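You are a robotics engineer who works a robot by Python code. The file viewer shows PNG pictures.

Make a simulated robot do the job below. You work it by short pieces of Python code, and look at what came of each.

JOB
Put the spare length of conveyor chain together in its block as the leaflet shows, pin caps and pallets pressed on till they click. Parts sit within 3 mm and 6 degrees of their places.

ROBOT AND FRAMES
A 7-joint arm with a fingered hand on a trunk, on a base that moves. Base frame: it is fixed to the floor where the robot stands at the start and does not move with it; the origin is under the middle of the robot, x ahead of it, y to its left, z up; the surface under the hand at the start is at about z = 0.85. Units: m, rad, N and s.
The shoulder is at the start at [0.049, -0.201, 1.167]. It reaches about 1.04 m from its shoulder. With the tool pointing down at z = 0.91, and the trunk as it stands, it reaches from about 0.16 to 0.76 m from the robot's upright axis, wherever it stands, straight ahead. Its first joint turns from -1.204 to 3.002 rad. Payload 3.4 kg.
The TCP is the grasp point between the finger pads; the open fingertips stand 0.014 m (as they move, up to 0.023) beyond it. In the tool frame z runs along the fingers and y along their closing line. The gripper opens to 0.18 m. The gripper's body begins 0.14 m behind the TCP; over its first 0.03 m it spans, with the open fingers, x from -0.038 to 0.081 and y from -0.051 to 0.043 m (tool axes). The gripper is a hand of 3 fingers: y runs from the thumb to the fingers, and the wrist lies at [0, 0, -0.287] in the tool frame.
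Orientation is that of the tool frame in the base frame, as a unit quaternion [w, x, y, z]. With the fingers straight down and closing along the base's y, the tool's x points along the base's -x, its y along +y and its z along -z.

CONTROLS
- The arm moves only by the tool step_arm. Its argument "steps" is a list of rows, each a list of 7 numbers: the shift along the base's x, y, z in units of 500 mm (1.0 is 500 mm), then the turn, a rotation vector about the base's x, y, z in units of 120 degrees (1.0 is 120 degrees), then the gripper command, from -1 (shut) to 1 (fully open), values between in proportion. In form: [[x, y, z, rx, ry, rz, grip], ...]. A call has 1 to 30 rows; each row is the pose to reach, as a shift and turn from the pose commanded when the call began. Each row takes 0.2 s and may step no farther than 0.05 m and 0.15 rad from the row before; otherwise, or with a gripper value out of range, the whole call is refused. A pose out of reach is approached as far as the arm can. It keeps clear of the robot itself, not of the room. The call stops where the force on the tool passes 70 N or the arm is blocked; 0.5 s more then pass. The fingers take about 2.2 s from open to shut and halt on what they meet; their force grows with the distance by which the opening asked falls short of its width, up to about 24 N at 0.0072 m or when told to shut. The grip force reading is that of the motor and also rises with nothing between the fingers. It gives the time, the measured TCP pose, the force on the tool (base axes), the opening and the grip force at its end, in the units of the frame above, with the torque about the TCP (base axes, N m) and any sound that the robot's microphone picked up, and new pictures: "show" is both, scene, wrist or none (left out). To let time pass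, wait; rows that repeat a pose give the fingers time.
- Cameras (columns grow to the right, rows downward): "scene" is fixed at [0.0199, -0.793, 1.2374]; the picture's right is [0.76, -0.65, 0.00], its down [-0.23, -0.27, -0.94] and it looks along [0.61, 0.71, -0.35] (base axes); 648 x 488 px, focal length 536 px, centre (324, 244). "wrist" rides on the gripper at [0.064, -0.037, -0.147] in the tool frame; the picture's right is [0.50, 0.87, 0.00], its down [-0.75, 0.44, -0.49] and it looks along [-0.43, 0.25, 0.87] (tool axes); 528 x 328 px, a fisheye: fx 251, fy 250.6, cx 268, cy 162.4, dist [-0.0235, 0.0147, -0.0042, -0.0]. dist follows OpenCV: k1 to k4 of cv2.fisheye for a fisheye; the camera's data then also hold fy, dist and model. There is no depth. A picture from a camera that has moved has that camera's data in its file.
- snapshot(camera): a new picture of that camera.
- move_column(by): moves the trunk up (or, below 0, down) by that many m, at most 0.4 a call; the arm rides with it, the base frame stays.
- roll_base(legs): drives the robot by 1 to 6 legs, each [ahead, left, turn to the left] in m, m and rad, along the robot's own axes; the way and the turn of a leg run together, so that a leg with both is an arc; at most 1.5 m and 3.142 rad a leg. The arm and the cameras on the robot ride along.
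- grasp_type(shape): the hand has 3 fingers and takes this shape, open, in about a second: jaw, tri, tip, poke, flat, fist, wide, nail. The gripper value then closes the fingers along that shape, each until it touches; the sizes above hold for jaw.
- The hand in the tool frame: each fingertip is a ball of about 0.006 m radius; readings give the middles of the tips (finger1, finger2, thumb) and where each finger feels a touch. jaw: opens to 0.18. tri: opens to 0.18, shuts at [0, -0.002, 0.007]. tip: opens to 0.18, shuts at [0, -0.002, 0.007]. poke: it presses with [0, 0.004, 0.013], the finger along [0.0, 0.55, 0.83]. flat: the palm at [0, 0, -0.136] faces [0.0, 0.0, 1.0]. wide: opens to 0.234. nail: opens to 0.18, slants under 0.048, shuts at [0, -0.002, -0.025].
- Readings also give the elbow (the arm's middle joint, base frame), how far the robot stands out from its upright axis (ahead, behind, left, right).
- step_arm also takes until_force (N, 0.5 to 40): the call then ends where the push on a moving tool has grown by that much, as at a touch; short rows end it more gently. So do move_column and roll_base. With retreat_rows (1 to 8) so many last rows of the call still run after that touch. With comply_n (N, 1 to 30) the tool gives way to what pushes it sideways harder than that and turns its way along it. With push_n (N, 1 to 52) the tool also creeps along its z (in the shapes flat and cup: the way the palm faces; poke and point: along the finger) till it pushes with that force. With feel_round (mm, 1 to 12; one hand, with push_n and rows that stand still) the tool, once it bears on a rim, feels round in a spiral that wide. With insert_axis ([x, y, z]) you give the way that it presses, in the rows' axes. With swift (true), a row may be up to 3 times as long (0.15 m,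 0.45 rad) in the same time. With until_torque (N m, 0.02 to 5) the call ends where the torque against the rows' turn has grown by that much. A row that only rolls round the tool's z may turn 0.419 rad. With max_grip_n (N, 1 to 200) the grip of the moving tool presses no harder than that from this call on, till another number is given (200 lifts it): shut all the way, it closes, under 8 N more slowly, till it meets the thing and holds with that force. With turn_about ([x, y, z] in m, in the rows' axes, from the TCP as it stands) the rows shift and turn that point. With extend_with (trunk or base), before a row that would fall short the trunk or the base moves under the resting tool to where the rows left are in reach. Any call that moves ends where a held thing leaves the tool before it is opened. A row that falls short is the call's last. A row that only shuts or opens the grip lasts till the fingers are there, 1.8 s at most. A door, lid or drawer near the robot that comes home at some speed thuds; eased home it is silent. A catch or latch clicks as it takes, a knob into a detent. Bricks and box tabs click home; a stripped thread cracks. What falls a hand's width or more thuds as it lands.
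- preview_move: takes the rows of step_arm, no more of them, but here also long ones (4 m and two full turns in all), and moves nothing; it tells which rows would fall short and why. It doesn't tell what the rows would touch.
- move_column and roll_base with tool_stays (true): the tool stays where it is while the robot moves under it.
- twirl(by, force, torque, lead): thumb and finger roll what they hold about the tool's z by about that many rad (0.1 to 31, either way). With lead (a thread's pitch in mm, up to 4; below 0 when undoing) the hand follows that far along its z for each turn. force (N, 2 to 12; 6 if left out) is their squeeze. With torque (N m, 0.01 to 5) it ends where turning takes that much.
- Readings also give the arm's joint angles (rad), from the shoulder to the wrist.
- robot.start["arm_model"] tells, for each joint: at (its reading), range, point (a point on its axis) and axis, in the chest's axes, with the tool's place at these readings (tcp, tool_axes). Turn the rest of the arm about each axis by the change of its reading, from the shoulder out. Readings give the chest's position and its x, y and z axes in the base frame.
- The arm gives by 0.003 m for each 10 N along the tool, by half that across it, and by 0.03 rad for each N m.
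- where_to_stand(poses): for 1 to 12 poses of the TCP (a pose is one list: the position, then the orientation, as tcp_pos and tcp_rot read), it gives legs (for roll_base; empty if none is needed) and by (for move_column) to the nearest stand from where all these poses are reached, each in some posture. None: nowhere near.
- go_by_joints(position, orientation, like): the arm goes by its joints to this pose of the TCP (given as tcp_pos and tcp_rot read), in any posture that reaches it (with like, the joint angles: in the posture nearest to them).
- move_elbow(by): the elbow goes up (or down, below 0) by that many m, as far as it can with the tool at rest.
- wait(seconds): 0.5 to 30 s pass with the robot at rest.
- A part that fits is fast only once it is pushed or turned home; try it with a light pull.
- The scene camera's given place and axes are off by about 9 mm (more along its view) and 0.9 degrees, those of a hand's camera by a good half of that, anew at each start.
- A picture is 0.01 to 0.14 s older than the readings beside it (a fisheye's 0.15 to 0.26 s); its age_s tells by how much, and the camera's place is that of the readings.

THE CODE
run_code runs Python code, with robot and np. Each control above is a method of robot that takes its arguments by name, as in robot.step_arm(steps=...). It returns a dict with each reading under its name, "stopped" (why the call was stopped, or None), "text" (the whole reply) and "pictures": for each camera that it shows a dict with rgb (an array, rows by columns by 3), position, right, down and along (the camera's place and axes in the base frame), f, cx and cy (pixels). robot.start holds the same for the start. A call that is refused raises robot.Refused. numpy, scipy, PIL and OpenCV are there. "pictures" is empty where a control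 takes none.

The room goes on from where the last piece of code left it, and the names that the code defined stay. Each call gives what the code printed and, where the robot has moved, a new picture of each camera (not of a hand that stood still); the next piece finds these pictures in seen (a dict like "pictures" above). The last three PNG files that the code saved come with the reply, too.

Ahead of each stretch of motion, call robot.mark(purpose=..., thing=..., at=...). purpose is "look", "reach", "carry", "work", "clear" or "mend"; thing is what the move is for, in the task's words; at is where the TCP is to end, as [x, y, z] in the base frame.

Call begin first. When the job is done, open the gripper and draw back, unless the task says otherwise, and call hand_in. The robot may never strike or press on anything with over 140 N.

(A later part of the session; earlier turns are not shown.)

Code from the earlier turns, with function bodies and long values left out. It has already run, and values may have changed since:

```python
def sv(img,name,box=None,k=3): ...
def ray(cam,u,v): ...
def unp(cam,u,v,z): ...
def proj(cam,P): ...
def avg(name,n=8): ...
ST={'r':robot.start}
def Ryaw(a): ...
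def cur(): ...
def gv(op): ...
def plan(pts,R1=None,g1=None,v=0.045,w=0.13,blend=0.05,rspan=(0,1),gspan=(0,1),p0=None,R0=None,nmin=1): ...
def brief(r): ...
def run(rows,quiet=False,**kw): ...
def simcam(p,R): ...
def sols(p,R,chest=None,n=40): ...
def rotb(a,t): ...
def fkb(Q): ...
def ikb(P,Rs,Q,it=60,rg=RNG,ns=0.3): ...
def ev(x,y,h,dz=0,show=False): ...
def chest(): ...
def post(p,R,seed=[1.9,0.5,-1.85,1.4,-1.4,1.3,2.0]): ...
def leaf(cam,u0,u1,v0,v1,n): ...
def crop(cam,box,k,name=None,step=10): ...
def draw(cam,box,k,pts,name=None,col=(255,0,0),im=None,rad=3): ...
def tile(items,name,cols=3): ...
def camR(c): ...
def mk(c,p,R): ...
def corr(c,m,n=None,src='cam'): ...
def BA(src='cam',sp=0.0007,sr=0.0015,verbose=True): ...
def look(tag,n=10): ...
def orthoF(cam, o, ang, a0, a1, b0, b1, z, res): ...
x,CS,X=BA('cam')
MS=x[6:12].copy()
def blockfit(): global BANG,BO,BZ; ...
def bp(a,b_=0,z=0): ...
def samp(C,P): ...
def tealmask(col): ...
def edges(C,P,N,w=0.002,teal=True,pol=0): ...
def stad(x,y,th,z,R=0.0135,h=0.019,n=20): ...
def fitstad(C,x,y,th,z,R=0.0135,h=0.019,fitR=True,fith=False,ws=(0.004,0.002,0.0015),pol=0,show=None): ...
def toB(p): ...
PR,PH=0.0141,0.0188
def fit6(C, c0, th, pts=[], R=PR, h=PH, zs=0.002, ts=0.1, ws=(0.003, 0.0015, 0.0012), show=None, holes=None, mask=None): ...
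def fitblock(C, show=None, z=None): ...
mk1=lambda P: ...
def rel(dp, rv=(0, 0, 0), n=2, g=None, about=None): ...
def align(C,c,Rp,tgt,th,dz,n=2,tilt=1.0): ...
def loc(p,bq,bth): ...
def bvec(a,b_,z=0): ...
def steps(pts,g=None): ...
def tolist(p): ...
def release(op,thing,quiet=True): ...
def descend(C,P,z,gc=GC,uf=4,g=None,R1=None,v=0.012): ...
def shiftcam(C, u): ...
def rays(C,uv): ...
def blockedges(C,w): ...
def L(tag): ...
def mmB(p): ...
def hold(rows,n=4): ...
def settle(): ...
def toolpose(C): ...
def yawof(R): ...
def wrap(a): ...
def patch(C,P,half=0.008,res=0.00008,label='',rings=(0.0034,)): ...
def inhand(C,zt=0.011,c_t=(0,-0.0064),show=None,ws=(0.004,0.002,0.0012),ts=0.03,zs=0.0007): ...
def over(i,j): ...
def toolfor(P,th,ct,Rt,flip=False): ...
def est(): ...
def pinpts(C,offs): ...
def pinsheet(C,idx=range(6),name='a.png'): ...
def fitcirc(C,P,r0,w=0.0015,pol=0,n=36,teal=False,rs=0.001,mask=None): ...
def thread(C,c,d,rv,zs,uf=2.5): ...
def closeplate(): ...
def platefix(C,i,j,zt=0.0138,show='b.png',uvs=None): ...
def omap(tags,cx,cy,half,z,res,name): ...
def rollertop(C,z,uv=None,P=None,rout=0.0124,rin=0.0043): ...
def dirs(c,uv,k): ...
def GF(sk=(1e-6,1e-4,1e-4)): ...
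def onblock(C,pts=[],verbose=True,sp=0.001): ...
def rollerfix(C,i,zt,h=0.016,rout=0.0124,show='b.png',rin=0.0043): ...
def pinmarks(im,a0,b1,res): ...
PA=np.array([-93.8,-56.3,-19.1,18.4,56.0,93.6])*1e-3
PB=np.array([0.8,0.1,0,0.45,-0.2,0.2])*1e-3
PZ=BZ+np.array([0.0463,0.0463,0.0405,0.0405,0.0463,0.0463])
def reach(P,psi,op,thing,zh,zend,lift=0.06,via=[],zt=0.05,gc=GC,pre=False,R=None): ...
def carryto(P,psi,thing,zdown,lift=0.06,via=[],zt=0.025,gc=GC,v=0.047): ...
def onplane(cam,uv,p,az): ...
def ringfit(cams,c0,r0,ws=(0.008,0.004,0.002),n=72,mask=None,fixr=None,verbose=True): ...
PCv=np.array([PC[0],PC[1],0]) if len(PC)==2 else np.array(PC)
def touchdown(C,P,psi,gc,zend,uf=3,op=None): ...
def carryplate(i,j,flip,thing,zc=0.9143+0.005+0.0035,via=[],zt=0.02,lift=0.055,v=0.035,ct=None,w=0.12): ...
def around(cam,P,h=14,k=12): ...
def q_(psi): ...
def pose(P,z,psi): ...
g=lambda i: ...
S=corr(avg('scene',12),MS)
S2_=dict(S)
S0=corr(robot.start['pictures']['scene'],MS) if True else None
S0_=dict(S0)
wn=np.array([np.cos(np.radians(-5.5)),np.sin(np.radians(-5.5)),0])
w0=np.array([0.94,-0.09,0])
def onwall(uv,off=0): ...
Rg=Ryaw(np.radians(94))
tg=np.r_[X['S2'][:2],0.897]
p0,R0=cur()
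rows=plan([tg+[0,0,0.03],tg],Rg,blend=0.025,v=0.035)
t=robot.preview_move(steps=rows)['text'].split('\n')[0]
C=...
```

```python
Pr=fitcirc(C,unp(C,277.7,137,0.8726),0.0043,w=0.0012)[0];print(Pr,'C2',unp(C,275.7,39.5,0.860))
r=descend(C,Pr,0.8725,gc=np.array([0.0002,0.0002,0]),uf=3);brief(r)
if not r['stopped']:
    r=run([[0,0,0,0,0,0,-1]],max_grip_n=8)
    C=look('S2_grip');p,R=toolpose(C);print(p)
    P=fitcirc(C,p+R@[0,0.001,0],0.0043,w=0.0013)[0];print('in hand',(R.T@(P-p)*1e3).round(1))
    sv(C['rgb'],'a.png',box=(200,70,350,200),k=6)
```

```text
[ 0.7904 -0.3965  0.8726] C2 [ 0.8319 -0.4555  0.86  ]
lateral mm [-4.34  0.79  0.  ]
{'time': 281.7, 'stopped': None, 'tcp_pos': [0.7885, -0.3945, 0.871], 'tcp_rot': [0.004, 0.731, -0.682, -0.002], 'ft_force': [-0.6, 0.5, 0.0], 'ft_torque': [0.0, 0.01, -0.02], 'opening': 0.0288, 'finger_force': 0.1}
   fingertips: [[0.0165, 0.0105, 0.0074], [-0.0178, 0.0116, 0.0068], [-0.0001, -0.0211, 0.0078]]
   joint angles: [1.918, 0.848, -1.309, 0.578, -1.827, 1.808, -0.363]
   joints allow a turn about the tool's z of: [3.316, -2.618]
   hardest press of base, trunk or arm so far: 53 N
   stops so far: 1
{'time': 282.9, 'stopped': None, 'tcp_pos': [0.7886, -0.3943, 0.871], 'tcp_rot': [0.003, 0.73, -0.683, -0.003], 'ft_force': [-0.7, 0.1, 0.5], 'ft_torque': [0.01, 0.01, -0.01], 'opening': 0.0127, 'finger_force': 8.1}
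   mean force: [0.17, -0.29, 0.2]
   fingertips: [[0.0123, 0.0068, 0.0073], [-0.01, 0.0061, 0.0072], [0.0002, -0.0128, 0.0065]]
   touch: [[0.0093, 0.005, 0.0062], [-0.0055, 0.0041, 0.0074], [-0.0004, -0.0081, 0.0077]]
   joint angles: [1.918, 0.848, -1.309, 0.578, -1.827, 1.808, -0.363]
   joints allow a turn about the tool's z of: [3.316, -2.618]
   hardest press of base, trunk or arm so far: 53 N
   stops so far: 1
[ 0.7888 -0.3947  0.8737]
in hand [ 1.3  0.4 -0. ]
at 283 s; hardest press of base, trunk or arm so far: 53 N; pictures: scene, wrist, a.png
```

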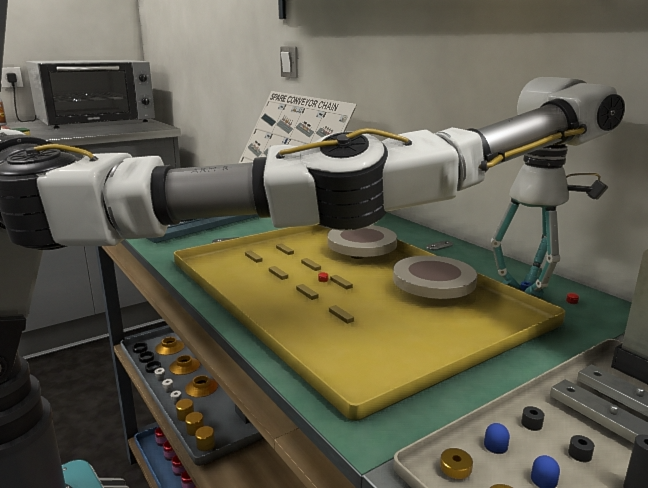

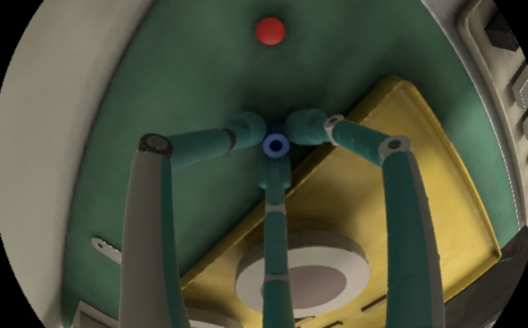

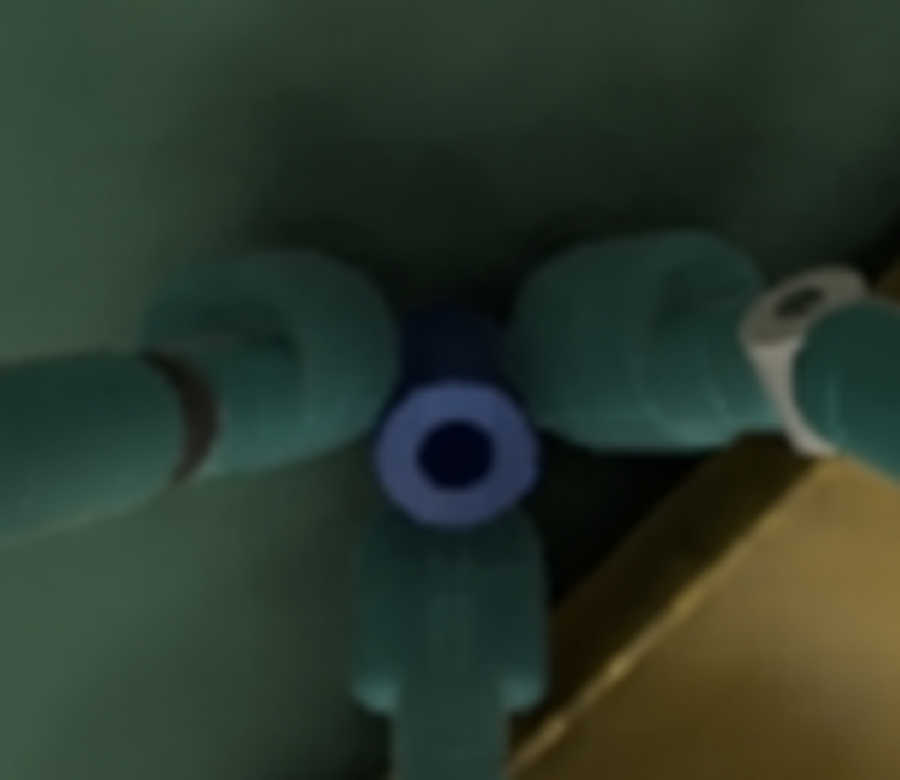

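```python
r=carryto(bp(PA[5],PB[5],PZ[5]+0.005+0.0235),np.radians(94),'second blue spacer onto pin 6',0.894,lift=0.07,zt=0.018,gc=np.array([0.001,0.0004,0]))
if isinstance(r,dict):
    print(r['elbow'])
    C0=look('S2_hover');C=onblock(C0);pinsheet(C);top,o2,ob=rollerfix(C,5,0.0,h=0.0235,rout=0.009)
```

```text
18 every row is in reach
{'time': 287.8, 'stopped': None, 'tcp_pos': [0.6607, 0.2959, 0.9451], 'tcp_rot': [-0.003, 0.73, -0.683, -0.002], 'ft_force': [-0.8, 0.6, 0.5], 'ft_torque': [-0.04, 0.0, 0.01], 'opening': 0.013, 'finger_force': 7.8}
   mean force: [0.0, 0.0, -0.23]
   fingertips: [[0.0113, 0.0056, 0.0072], [-0.01, 0.0061, 0.0072], [0.0002, -0.0128, 0.0065]]
   touch: [[0.0078, 0.0036, 0.0075], [-0.0053, 0.0028, 0.0076], [-0.0004, -0.0088, 0.0072]]
   joint angles: [2.1, 0.031, -1.504, 1.136, -1.349, 1.749, 1.065]
   joints allow a turn about the tool's z of: [1.92, -4.014]
   hardest press of base, trunk or arm so far: 53 N
   stops so far: 1
[0.5387, -0.0323, 1.1615]
cam shift mm [-0.15  0.86 -0.7 ] deg [ 0.03  0.01 -0.01] edges [(80, -0.14), (121, -0.13), (40, 0.04), (12, 0.14)] pts []
hole [94.01  3.18] [ 0.0042 36.      0.0564] rim [93.72  3.34] [ 0.0087 24.      0.1495] bottom [94.01  3.18] (0, np.float64(nan)) pin 93.60000000000001 0.2 top z 0.946396566801675 gap 0.008776682236329658 in hand [ 1.  -0.4 -0. ]
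at 288 s; hardest press of base, trunk or arm so far: 53 N; pictures: scene, wrist, a.png, b.png
```

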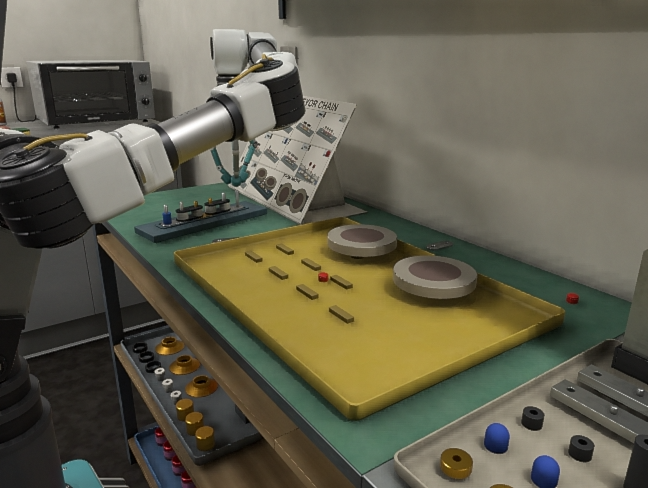

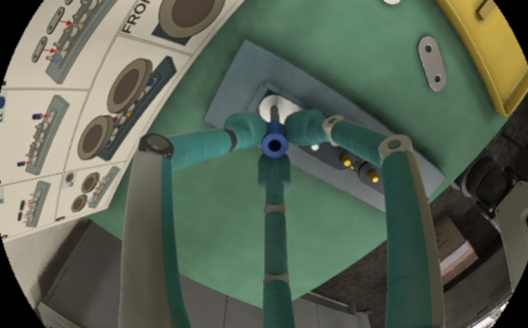

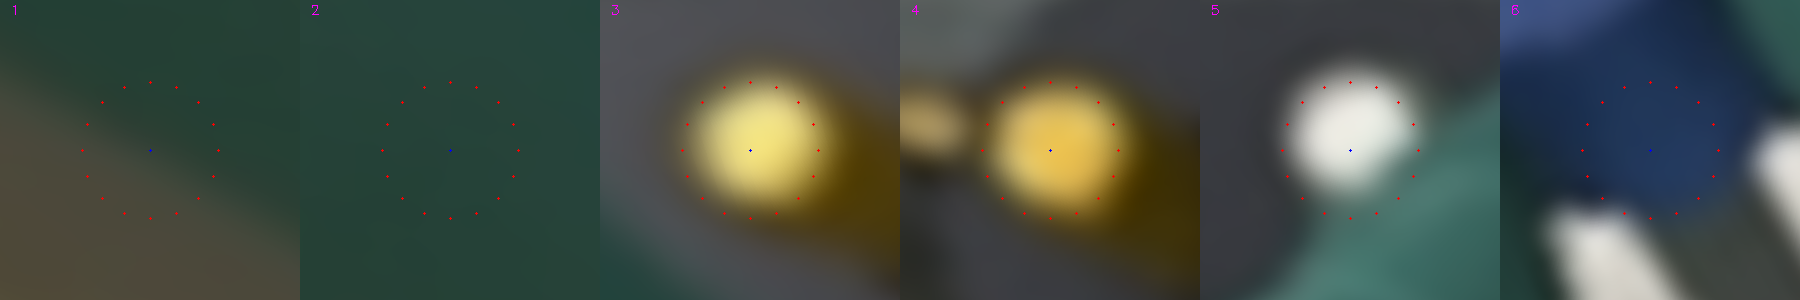

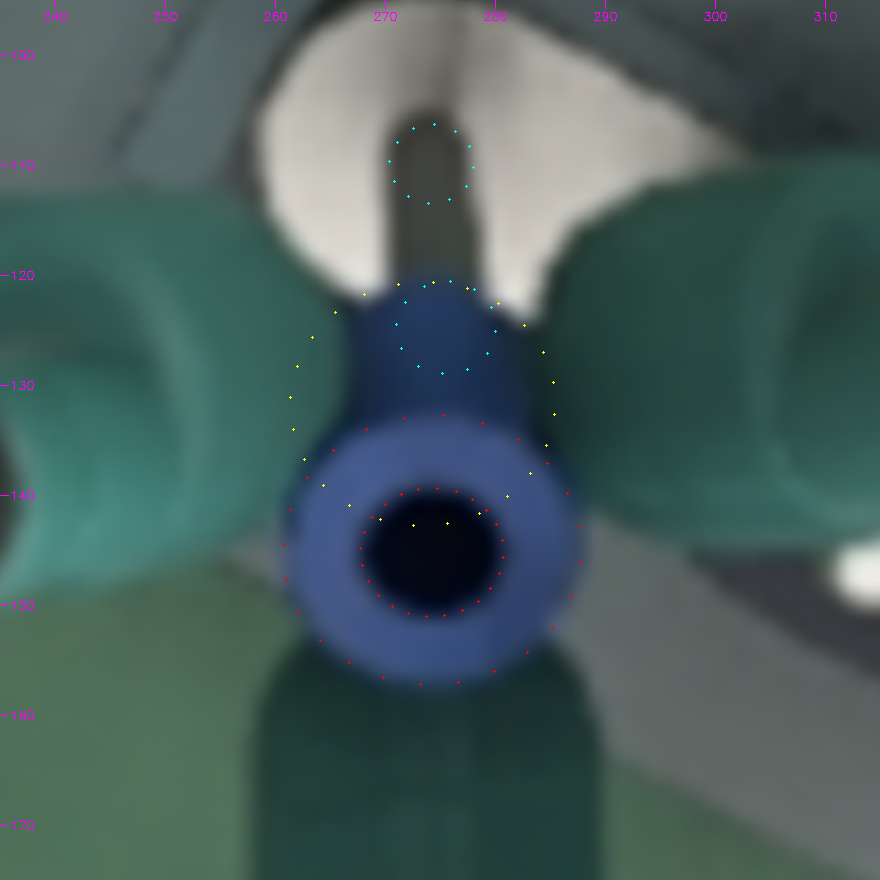

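```python
r=thread(C,top,bvec(0.0001,-0.0022),[0,0,0],[3,6.5,9,12,16,21,26,31,36,41,46,50,52.7],uf=4)
C0=look('S2_down');sv(C0['rgb'],'a.png',box=(200,70,350,200),k=6)
if r['tcp_pos'][2]>0.90:
    C=onblock(C0);pinsheet(C);top,o2,ob=rollerfix(C,5,0.0,h=0.0235,rout=0.009)
```

```text
{'time': 289.5, 'stopped': "stopped in row 6: the force on the tool changed by as much as was asked; the commanded pose now lies on the row's line, as far along as the tool got", 'tcp_pos': [0.6616, 0.2932, 0.9327], 'tcp_rot': [-0.002, 0.73, -0.683, 0.002], 'ft_force': [0.3, 0.1, 1.7], 'ft_torque': [-0.03, -0.01, -0.03], 'opening': 0.0141, 'finger_force': 8.1}
   fingertips: [[0.0108, 0.0067, 0.0064], [-0.0104, 0.0057, 0.0072], [0.0002, -0.0128, 0.0065]]
   touch: [[0.0081, 0.004, 0.0058], [-0.0061, 0.0038, 0.0077], [-0.0001, -0.0092, 0.007]]
   joint angles: [2.086, 0.042, -1.513, 1.155, -1.361, 1.737, 1.07]
   joints allow a turn about the tool's z of: [1.92, -4.014]
   hardest press of base, trunk or arm so far: 53 N
   stops so far: 1
   stopped in row 6: the force on the tool changed by as much as was asked; the commanded pose now lies on the row's line, as far along as the tool got
cam shift mm [-0.13  1.07 -0.53] deg [ 0.04  0.02 -0.02] edges [(80, -0.24), (110, -0.18), (40, 0.08), (16, 0.19)] pts []
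hole [95.22 -0.9 ] [ 0.0043 36.      0.0693] rim [95.21 -0.95] [ 0.0091 24.      0.1688] bottom [94.66 -0.24] (11, np.float64(0.15520402697759805)) pin 93.60000000000001 0.2 top z 0.9352142703981597 gap -0.0024056141671856546 in hand [ 1.2 -0.5  0. ]
at 290 s; hardest press of base, trunk or arm so far: 53 N; pictures: scene, wrist, a.png, b.png
```

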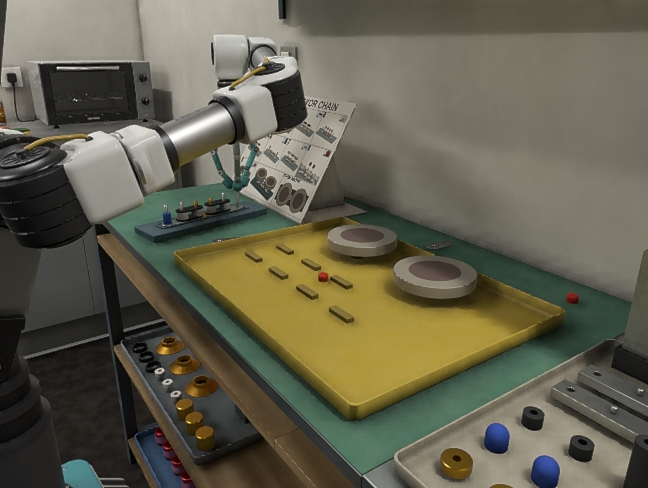

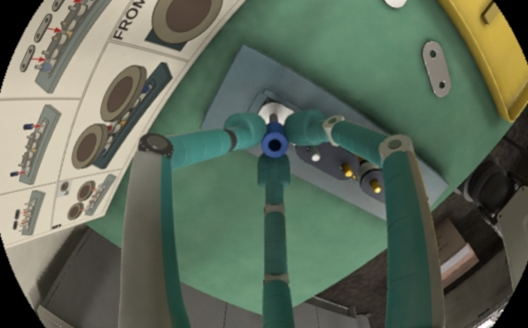

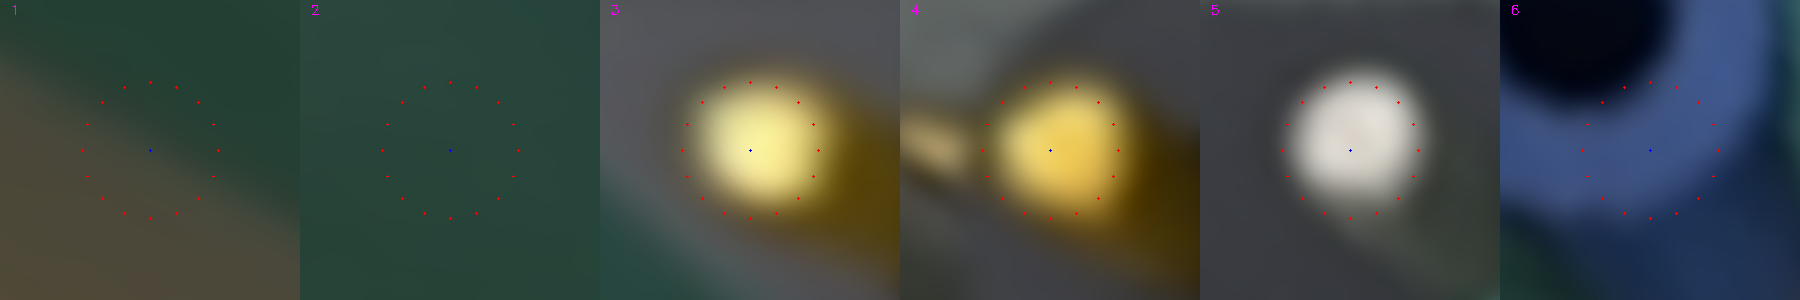

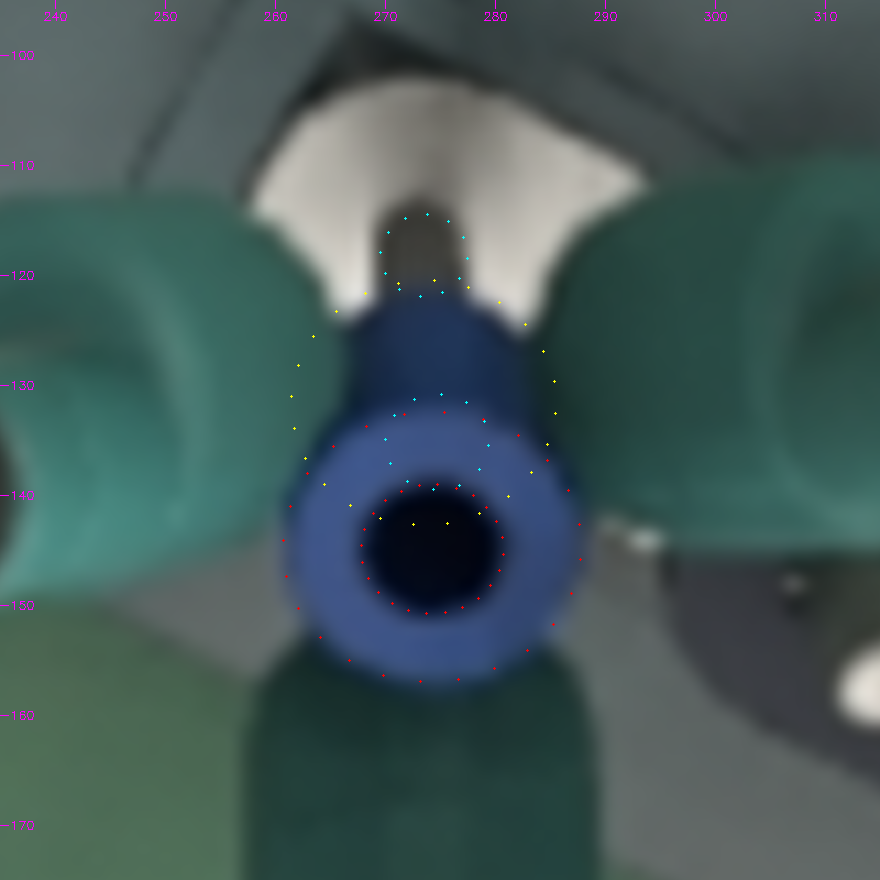

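```python
r=thread(C,top,bvec(-0.0011,0.0013),[0,0,0],[0,1.5,4,8,13,18,23,28,33,38,41.5],uf=4)
C0=look('S2_down2');sv(C0['rgb'],'a.png',box=(200,70,350,200),k=6)
```

```text
{'time': 292.8, 'stopped': None, 'tcp_pos': [0.6602, 0.2951, 0.893], 'tcp_rot': [-0.002, 0.73, -0.683, 0.003], 'ft_force': [-0.3, 0.8, 1.0], 'ft_torque': [0.03, 0.04, 0.02], 'opening': 0.0143, 'finger_force': 8.3}
   fingertips: [[0.011, 0.0075, 0.0073], [-0.0101, 0.0057, 0.0073], [0.0002, -0.0128, 0.0065]]
   touch: [[0.0076, 0.0053, 0.007], [-0.0057, 0.0037, 0.0069], [0.0, -0.0089, 0.007]]
   joint angles: [2.032, 0.052, -1.541, 1.203, -1.396, 1.682, 1.094]
   joints allow a turn about the tool's z of: [1.92, -4.014]
   hardest press of base, trunk or arm so far: 53 N
   stops so far: 1
at 293 s; hardest press of base, trunk or arm so far: 53 N; pictures: scene, wrist, a.png
```

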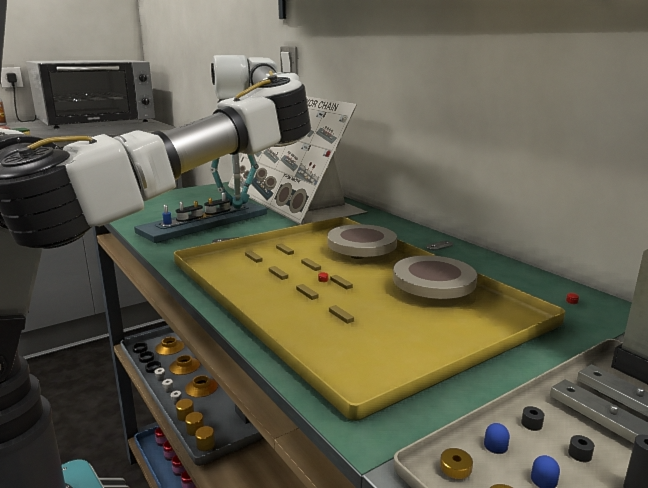

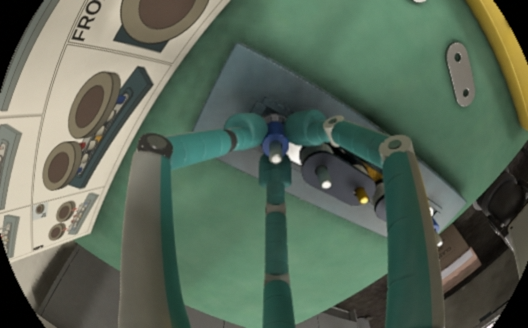

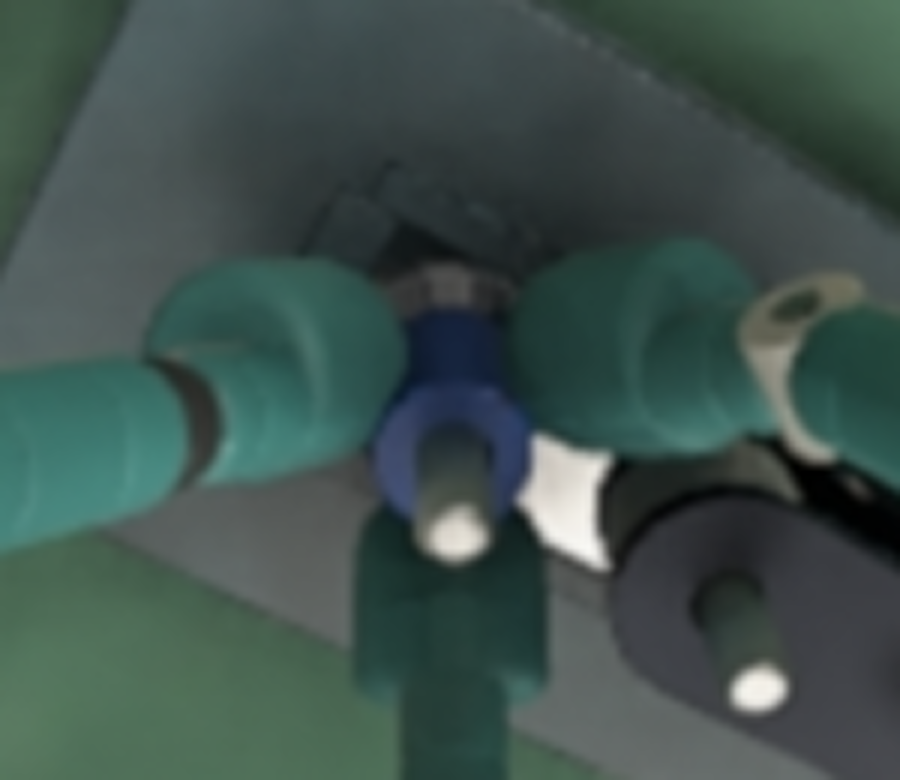

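```python
cg,Rg_=fit6(L('S1_down2'),np.array([0.5475,0.1478,0.8525]),np.radians(-21),[],R=PR,h=0.01875,zs=0.0003,ts=0.003,ws=(0.004,0.003,0.0015))
th=np.arctan2(Rg_[1,0],Rg_[0,0])
r=release(0.026,'second blue spacer')
r=reach(cg,np.pi+th,0.047,'first grey outer plate',0.89,0.865,lift=0.06,zt=0.055,gc=PCv)
if isinstance(r,dict):
    print(r['elbow'])
    C=look('g1_pre');sv(C['rgb'],'a.png',k=2.5)
    c,Rp=fit6(C,cg,th,[],R=PR,h=0.01875,zs=0.0003,ts=0.003,ws=(0.004,0.003,0.0015),show='b.png')
```

```text
pose [0.5472 0.1477 0.8512] tilt [-0.01  0.15] yaw -25.76 n 76 med 0.09 pts []
11 every row is in reach
{'time': 297.1, 'stopped': None, 'tcp_pos': [0.5443, 0.1423, 0.8893], 'tcp_rot': [-0.001, 0.975, -0.221, -0.003], 'ft_force': [-0.1, -0.7, 0.1], 'ft_torque': [0.03, -0.01, 0.02], 'opening': 0.047, 'finger_force': 0.1}
   mean force: [-0.15, -0.27, 0.08]
   fingertips: [[0.0242, 0.015, 0.0077], [-0.0255, 0.0157, 0.0068], [0.0005, -0.0293, 0.0069]]
   joint angles: [2.018, 0.496, -1.485, 1.873, -1.344, 1.691, 0.271]
   joints allow a turn about the tool's z of: [2.793, -3.142]
   hardest press of base, trunk or arm so far: 53 N
   stops so far: 1
[0.5091, -0.2063, 1.1322]
pose [0.5477 0.1469 0.8526] tilt [0.02 0.07] yaw -25.57 n 76 med 0.10 pts []
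at 297 s; hardest press of base, trunk or arm so far: 53 N; pictures: scene, wrist, a.png, b.png
```

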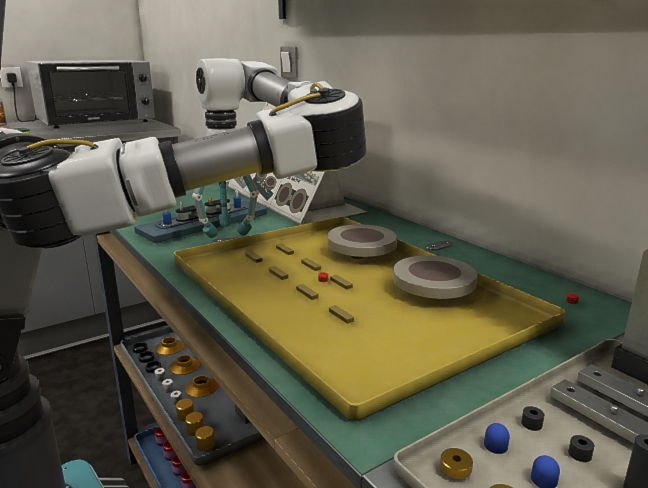

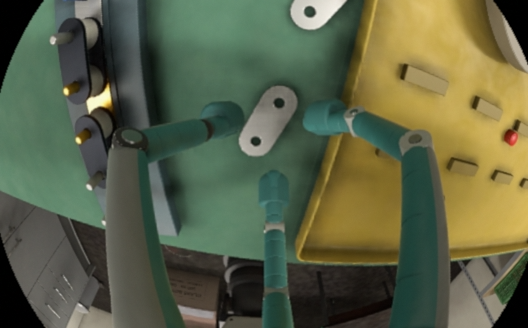

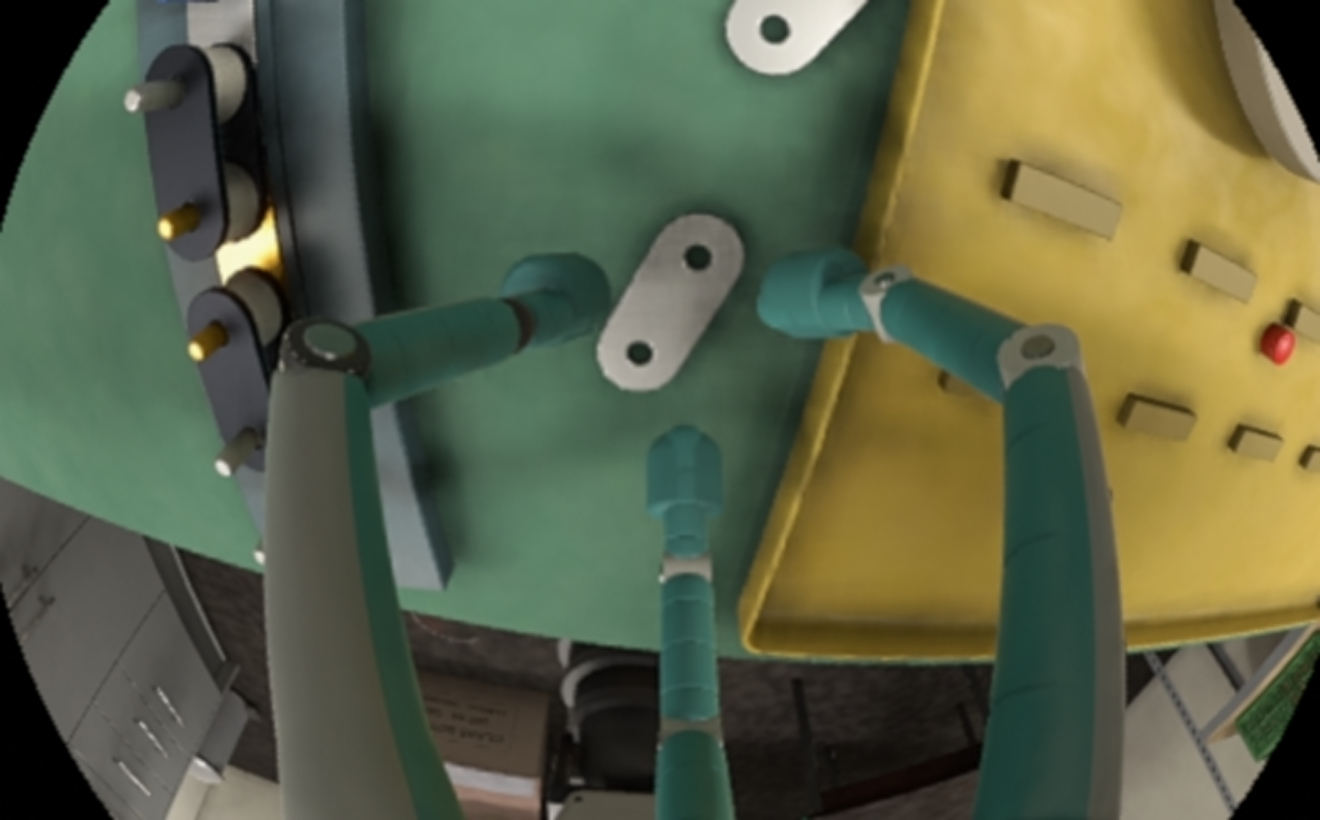

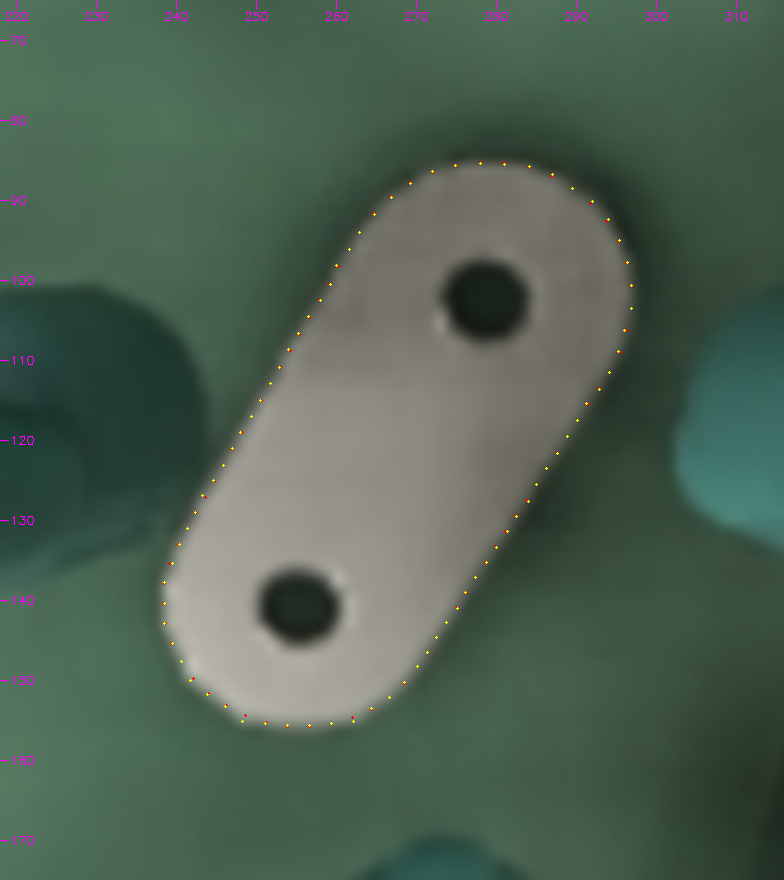

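```python
def pickplate(C,c,th,tag,thing,flip=False,zend=0.861):
    r=touchdown(C,c,(0 if flip else np.pi)+th,PCv,zend,uf=2.5)
    if not(r['stopped'] and r['tcp_pos'][2]<zend+0.006): print('unexpected');return r
    r=closeplate()
    if not 0.026<r['opening']<0.0325: print('not in the nails');look(tag+'_grip');return r
    robot.mark(purpose='carry',thing=thing,at=tolist(np.array(r['tcp_pos'])+[0,0,0.01]))
    r=run(hold(steps([[0,0,0.002],[0,0,0.005],[0,0,0.010]]),2))
    C=look(tag+'_lift');tile([(L(t),(225,85,325,185),6) for t in ['k3_lift',tag+'_lift']],'b.png',2)
    inhand(C,zt=0.0135,zs=0.0015);return r
r=pickplate(C,c,np.arctan2(Rp[1,0],Rp[0,0]),'g1','first grey outer plate onto pins 1 and 2')
```

```text
lateral mm [ 0.07 -0.83  0.  ] turn [-0.09 -0.38 -0.01] z 0.8907899620696078
{'time': 299.1, 'stopped': "stopped in row 6: the force on the tool changed by as much as was asked; the commanded pose now lies on the row's line, as far along as the tool got", 'tcp_pos': [0.5439, 0.1392, 0.865], 'tcp_rot': [0.001, 0.975, -0.222, 0.0], 'ft_force': [0.4, -0.6, 0.8], 'ft_torque': [-0.02, 0.06, 0.02], 'opening': 0.0479, 'finger_force': 0.1}
   fingertips: [[0.0254, 0.0144, 0.0067], [-0.0255, 0.0157, 0.0068], [0.0005, -0.0293, 0.0069]]
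   touch: [-, [-0.0264, 0.0149, 0.0153], -]
   joint angles: [2.009, 0.503, -1.525, 1.895, -1.374, 1.651, 0.276]
   joints allow a turn about the tool's z of: [2.793, -3.142]
   hardest press of base, trunk or arm so far: 53 N
   stops so far: 1
   stopped in row 6: the force on the tool changed by as much as was asked; the commanded pose now lies on the row's line, as far along as the tool got
{'time': 300.9, 'stopped': None, 'tcp_pos': [0.5438, 0.1395, 0.8641], 'tcp_rot': [0.001, 0.975, -0.222, 0.0], 'ft_force': [0.4, -0.5, 0.5], 'ft_torque': [0.03, 0.02, 0.03], 'opening': 0.0371, 'finger_force': 4.8}
   mean force: [-0.11, -0.14, 2.72]
   fingertips: [[0.0198, 0.0107, 0.0062], [-0.0206, 0.0123, 0.0069], [-0.0002, -0.0248, 0.0068]]
   touch: [[0.0179, 0.007, 0.0099], -, [0.0003, -0.0208, 0.0095]]
   joint angles: [2.009, 0.503, -1.525, 1.897, -1.375, 1.651, 0.279]
   joints allow a turn about the tool's z of: [2.793, -3.142]
   hardest press of base, trunk or arm so far: 53 N
   stops so far: 1
not in the nails
at 301 s; hardest press of base, trunk or arm so far: 53 N; pictures: scene, wrist
```

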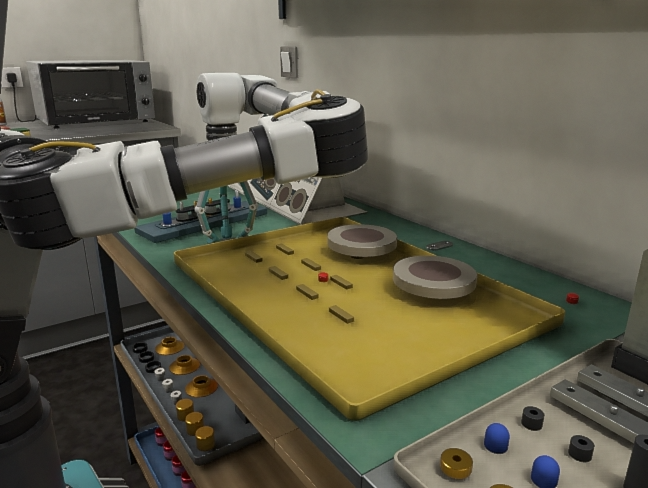

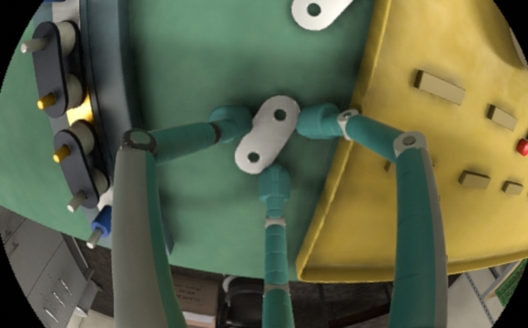

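```python
r=run([[0,0,0,0,0,0,-1]]*3,push_n=2,max_grip_n=6)
C=look('g1_grip2');sv(C['rgb'],'a.png',box=(200,70,350,200),k=6)
```

```text
{'time': 301.6, 'stopped': None, 'tcp_pos': [0.5434, 0.1395, 0.866], 'tcp_rot': [0.0, 0.975, -0.222, 0.001], 'ft_force': [0.3, 0.2, 4.2], 'ft_torque': [0.09, -0.02, -0.01], 'opening': 0.0301, 'finger_force': 6.0}
   mean force: [-0.2, -0.04, 3.47]
   fingertips: [[0.0112, 0.0099, 0.0056], [-0.0108, 0.0108, 0.0053], [-0.0002, -0.0201, 0.0066]]
   touch: [[0.0129, 0.0062, 0.012], [-0.0129, 0.0071, 0.0114], [-0.0002, -0.0206, 0.0129]]
   joint angles: [2.009, 0.504, -1.524, 1.897, -1.374, 1.651, 0.278]
   joints allow a turn about the tool's z of: [2.793, -3.142]
   hardest press of base, trunk or arm so far: 53 N
   stops so far: 1
at 302 s; hardest press of base, trunk or arm so far: 53 N; pictures: scene, wrist, a.png
```

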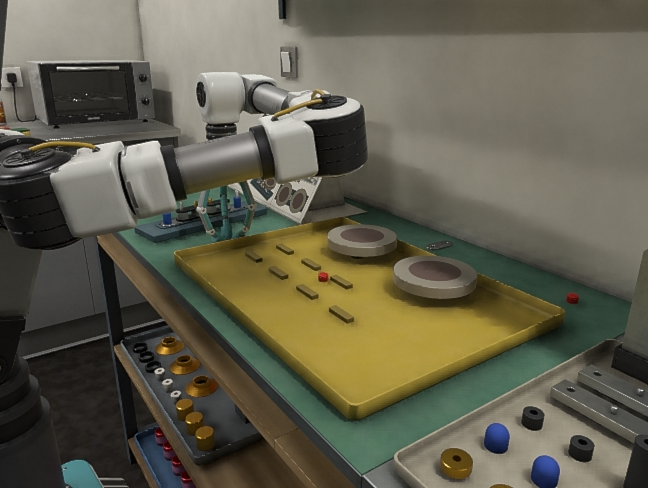

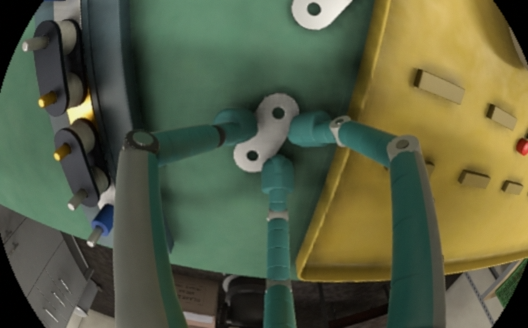

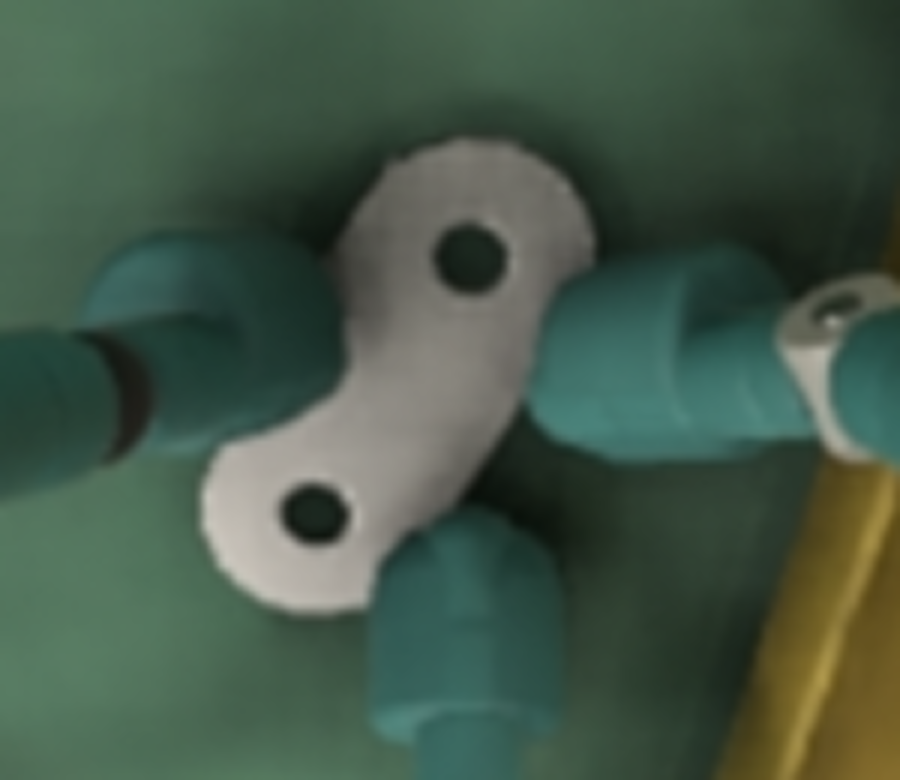

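```python
def closeplate():
    run(steps([[0,0,0]]*2),True,push_n=3)
    return run([[0,0,0,0,0,0,-1]]*5,push_n=2,max_grip_n=6)
def carryplate(i,j,flip,thing,zc=0.9143+0.005+0.0035,via=[],zt=0.02,lift=0.07,v=0.035,ct=np.array([0,-0.007,0.0135]),w=0.12,gentle=True):
    P,th=over(i,j);P[2]=zc;tg,Rb=toolfor(P,th,ct,np.eye(3),flip)
    robot.mark(purpose='carry',thing=thing,at=tolist(tg-[0,0,0.025]))
    p0,R0=est();h0=0.011 if gentle else 0
    rows=plan([p0+[0,0,lift]]+via+[tg+[0,0,zt],tg],Rb,rspan=(0.1,0.9),blend=0.03,v=v,w=w,p0=p0+[0,0,h0],R0=R0)
    for m_ in rows: m_[2]+=h0/0.5
    if gentle: rows=steps([[0,0,0.002],[0,0,0.0055],[0,0,h0]])+rows
    t=robot.preview_move(steps=rows[:30])['text'].split('\n')[0];print(len(rows),t)
    if 'every row' not in t or len(rows)>30: return rows
    return run(hold(rows,min(4,30-len(rows))))
r=carryplate(0,1,False,'first grey outer plate onto pins 1 and 2',lift=0.08)
if isinstance(r,dict) and not r['stopped']:
    C0=look('g1_hover');C=onblock(C0);pinsheet(C);c,d,dth=platefix(C,0,1,zt=0.0135)
```

```text
11 every row is in reach
{'time': 304.7, 'stopped': None, 'tcp_pos': [0.4929, 0.2748, 0.9334], 'tcp_rot': [0.001, 1.0, 0.028, 0.004], 'ft_force': [-0.8, -0.2, -1.0], 'ft_torque': [-0.01, 0.01, -0.01], 'opening': 0.0293, 'finger_force': 5.8}
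   mean force: [0.18, -0.15, -0.44]
   fingertips: [[0.0104, 0.0093, 0.0054], [-0.0108, 0.0108, 0.0053], [-0.0002, -0.0201, 0.0066]]
   touch: [[0.0116, 0.006, 0.0123], [-0.0121, 0.0063, 0.0119], [0.0007, -0.0216, 0.013]]
   joint angles: [2.112, 0.133, -1.422, 1.712, -1.274, 1.71, -0.009]
   joints allow a turn about the tool's z of: [3.665, -2.967]
   hardest press of base, trunk or arm so far: 53 N
   stops so far: 1
cam shift mm [-0.1   0.24 -0.78] deg [ 0.  0. -0.] edges [(60, 0.05), (67, -0.06), (0, 0), (36, -0.04)] pts []
pose [0.4937 0.2831 0.9229] tilt [-0.07 -1.25] yaw 3.98 n 43 med 0.13 pts []
in hand [ 0.22 -7.9  12.36] yaw -0.78
hole [-92.29   1.27] model [-93.3    1.78] [ 0.0041 24.      0.1645]
hole [-53.58   1.11] model [-55.81   1.67] [ 0.0037 25.      0.1712]
spacing 38.72 by holes [-2.1129 -0.7427] -0.84 by outline [-0.4595 -1.2803] -0.90 z 0.9228831963406272
at 305 s; hardest press of base, trunk or arm so far: 53 N; pictures: scene, wrist, a.png, b.png
```

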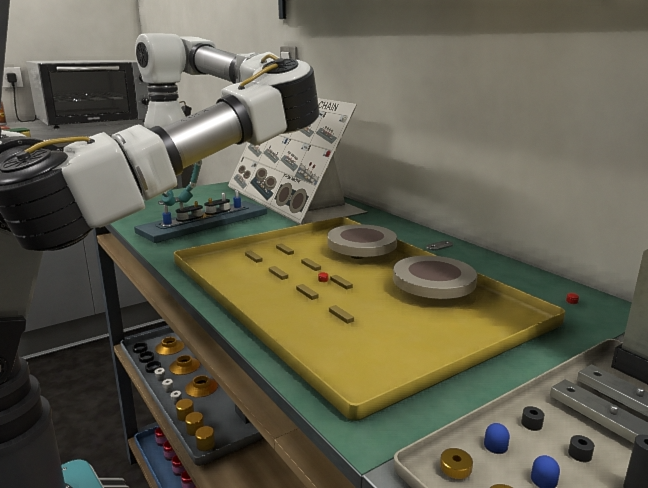

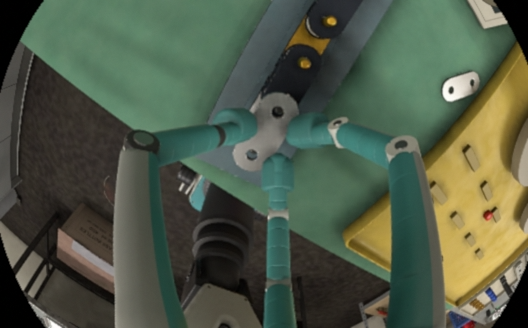

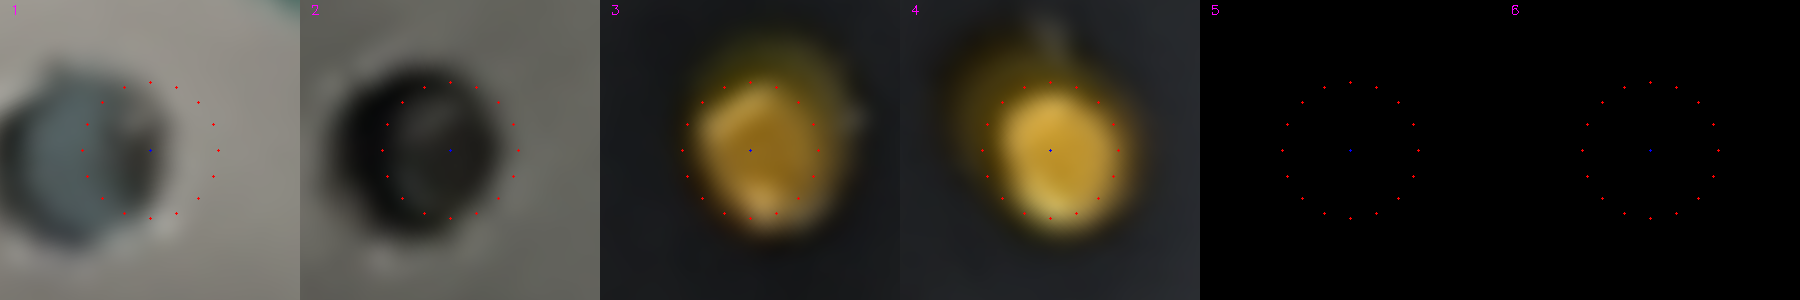

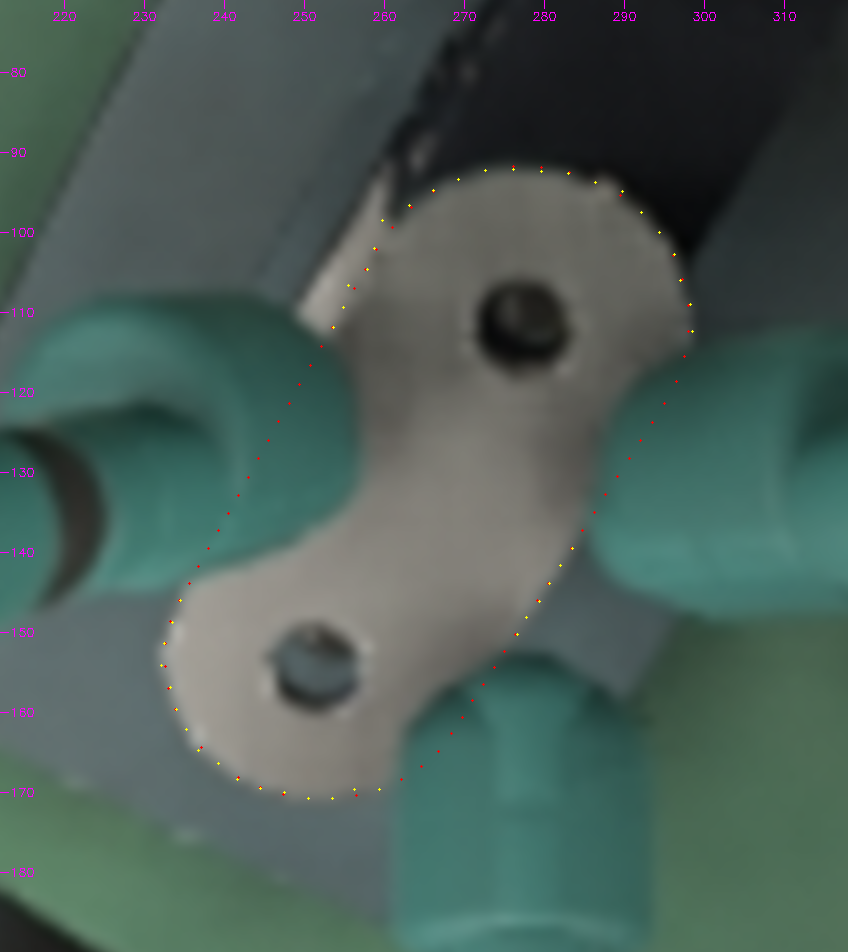

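```python
def greyfix(C,i,j,c,Rp,off=(0,0)):
    hs=[]
    for s_ in (-1,1):
        h=c+Rp@np.array([s_*0.01875,0,0]);o=fitcirc(C,h,0.0042,pol=1,rs=0.0003,w=0.001);hs.append(o[0]);print('hole',mmB(o[0]),'model',mmB(h),np.round(o[1:],4))
    hs=sorted(hs,key=lambda h:toB(h)[0]);dd=hs[1]-hs[0];thh=np.arctan2(dd[1],dd[0]);tho=np.arctan2(Rp[1,0],Rp[0,0]);tho=thh+wrap(2*(tho-thh))/2
    P,th=over(i,j);P=P+bvec(off[0]*1e-3,off[1]*1e-3);ch=(hs[0]+hs[1])/2
    print('spacing %.2f'%(np.linalg.norm(dd)*1e3),'by holes',(toB(P)-toB(ch))*1e3,'%.2f'%np.degrees(th-thh),'by outline',(toB(P)-toB(c))*1e3,'%.2f'%np.degrees(th-tho))
    return P-(ch+c)/2,th-(thh+tho)/2
ct,Rt,c,Rp=inhand(C,zt=0.0135)
d,dth=greyfix(C,0,1,c,Rp,(0.35,-0.3))
if np.linalg.norm(d[:2])<0.003 and abs(dth)<0.03:
    r=thread(C,c,d,[0,0,dth],[1,3,5.5,8,11,15,19,22.5,25,26.5],uf=2.5)
    C0=look('g1_down');sv(C0['rgb'],'a.png',box=(200,70,350,200),k=6)
```

```text
pose [0.4937 0.2831 0.9229] tilt [-0.07 -1.25] yaw 3.98 n 43 med 0.13 pts []
in hand [ 0.22 -7.9  12.36] yaw -0.78
hole [-93.56   1.99] model [-93.34   1.79] [ 0.0043 36.      0.1392]
hole [-55.9    1.74] model [-55.84   1.67] [ 0.004  36.      0.1039]
spacing 37.67 by holes [ 0.0304 -1.7112] -0.69 by outline [-0.1095 -1.5803] -0.90
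{'time': 307.3, 'stopped': "stopped in row 10: the force on the tool changed by as much as was asked; the commanded pose now lies on the row's line, as far along as the tool got", 'tcp_pos': [0.4937, 0.2732, 0.9118], 'tcp_rot': [-0.002, 1.0, 0.02, 0.003], 'ft_force': [0.3, 0.3, 0.5], 'ft_torque': [0.0, -0.01, -0.01], 'opening': 0.0293, 'finger_force': 6.0}
   fingertips: [[0.0104, 0.0093, 0.0054], [-0.0108, 0.0108, 0.0053], [-0.0002, -0.0201, 0.0066]]
   touch: [[0.0117, 0.0065, 0.0119], [-0.0116, 0.0062, 0.0118], [0.0002, -0.0209, 0.0136]]
   joint angles: [2.08, 0.141, -1.445, 1.738, -1.304, 1.682, 0.014]
   joints allow a turn about the tool's z of: [3.665, -2.967]
   hardest press of base, trunk or arm so far: 53 N
   stops so far: 1
   stopped in row 10: the force on the tool changed by as much as was asked; the commanded pose now lies on the row's line, as far along as the tool got
at 307 s; hardest press of base, trunk or arm so far: 53 N; pictures: scene, wrist, a.png
```

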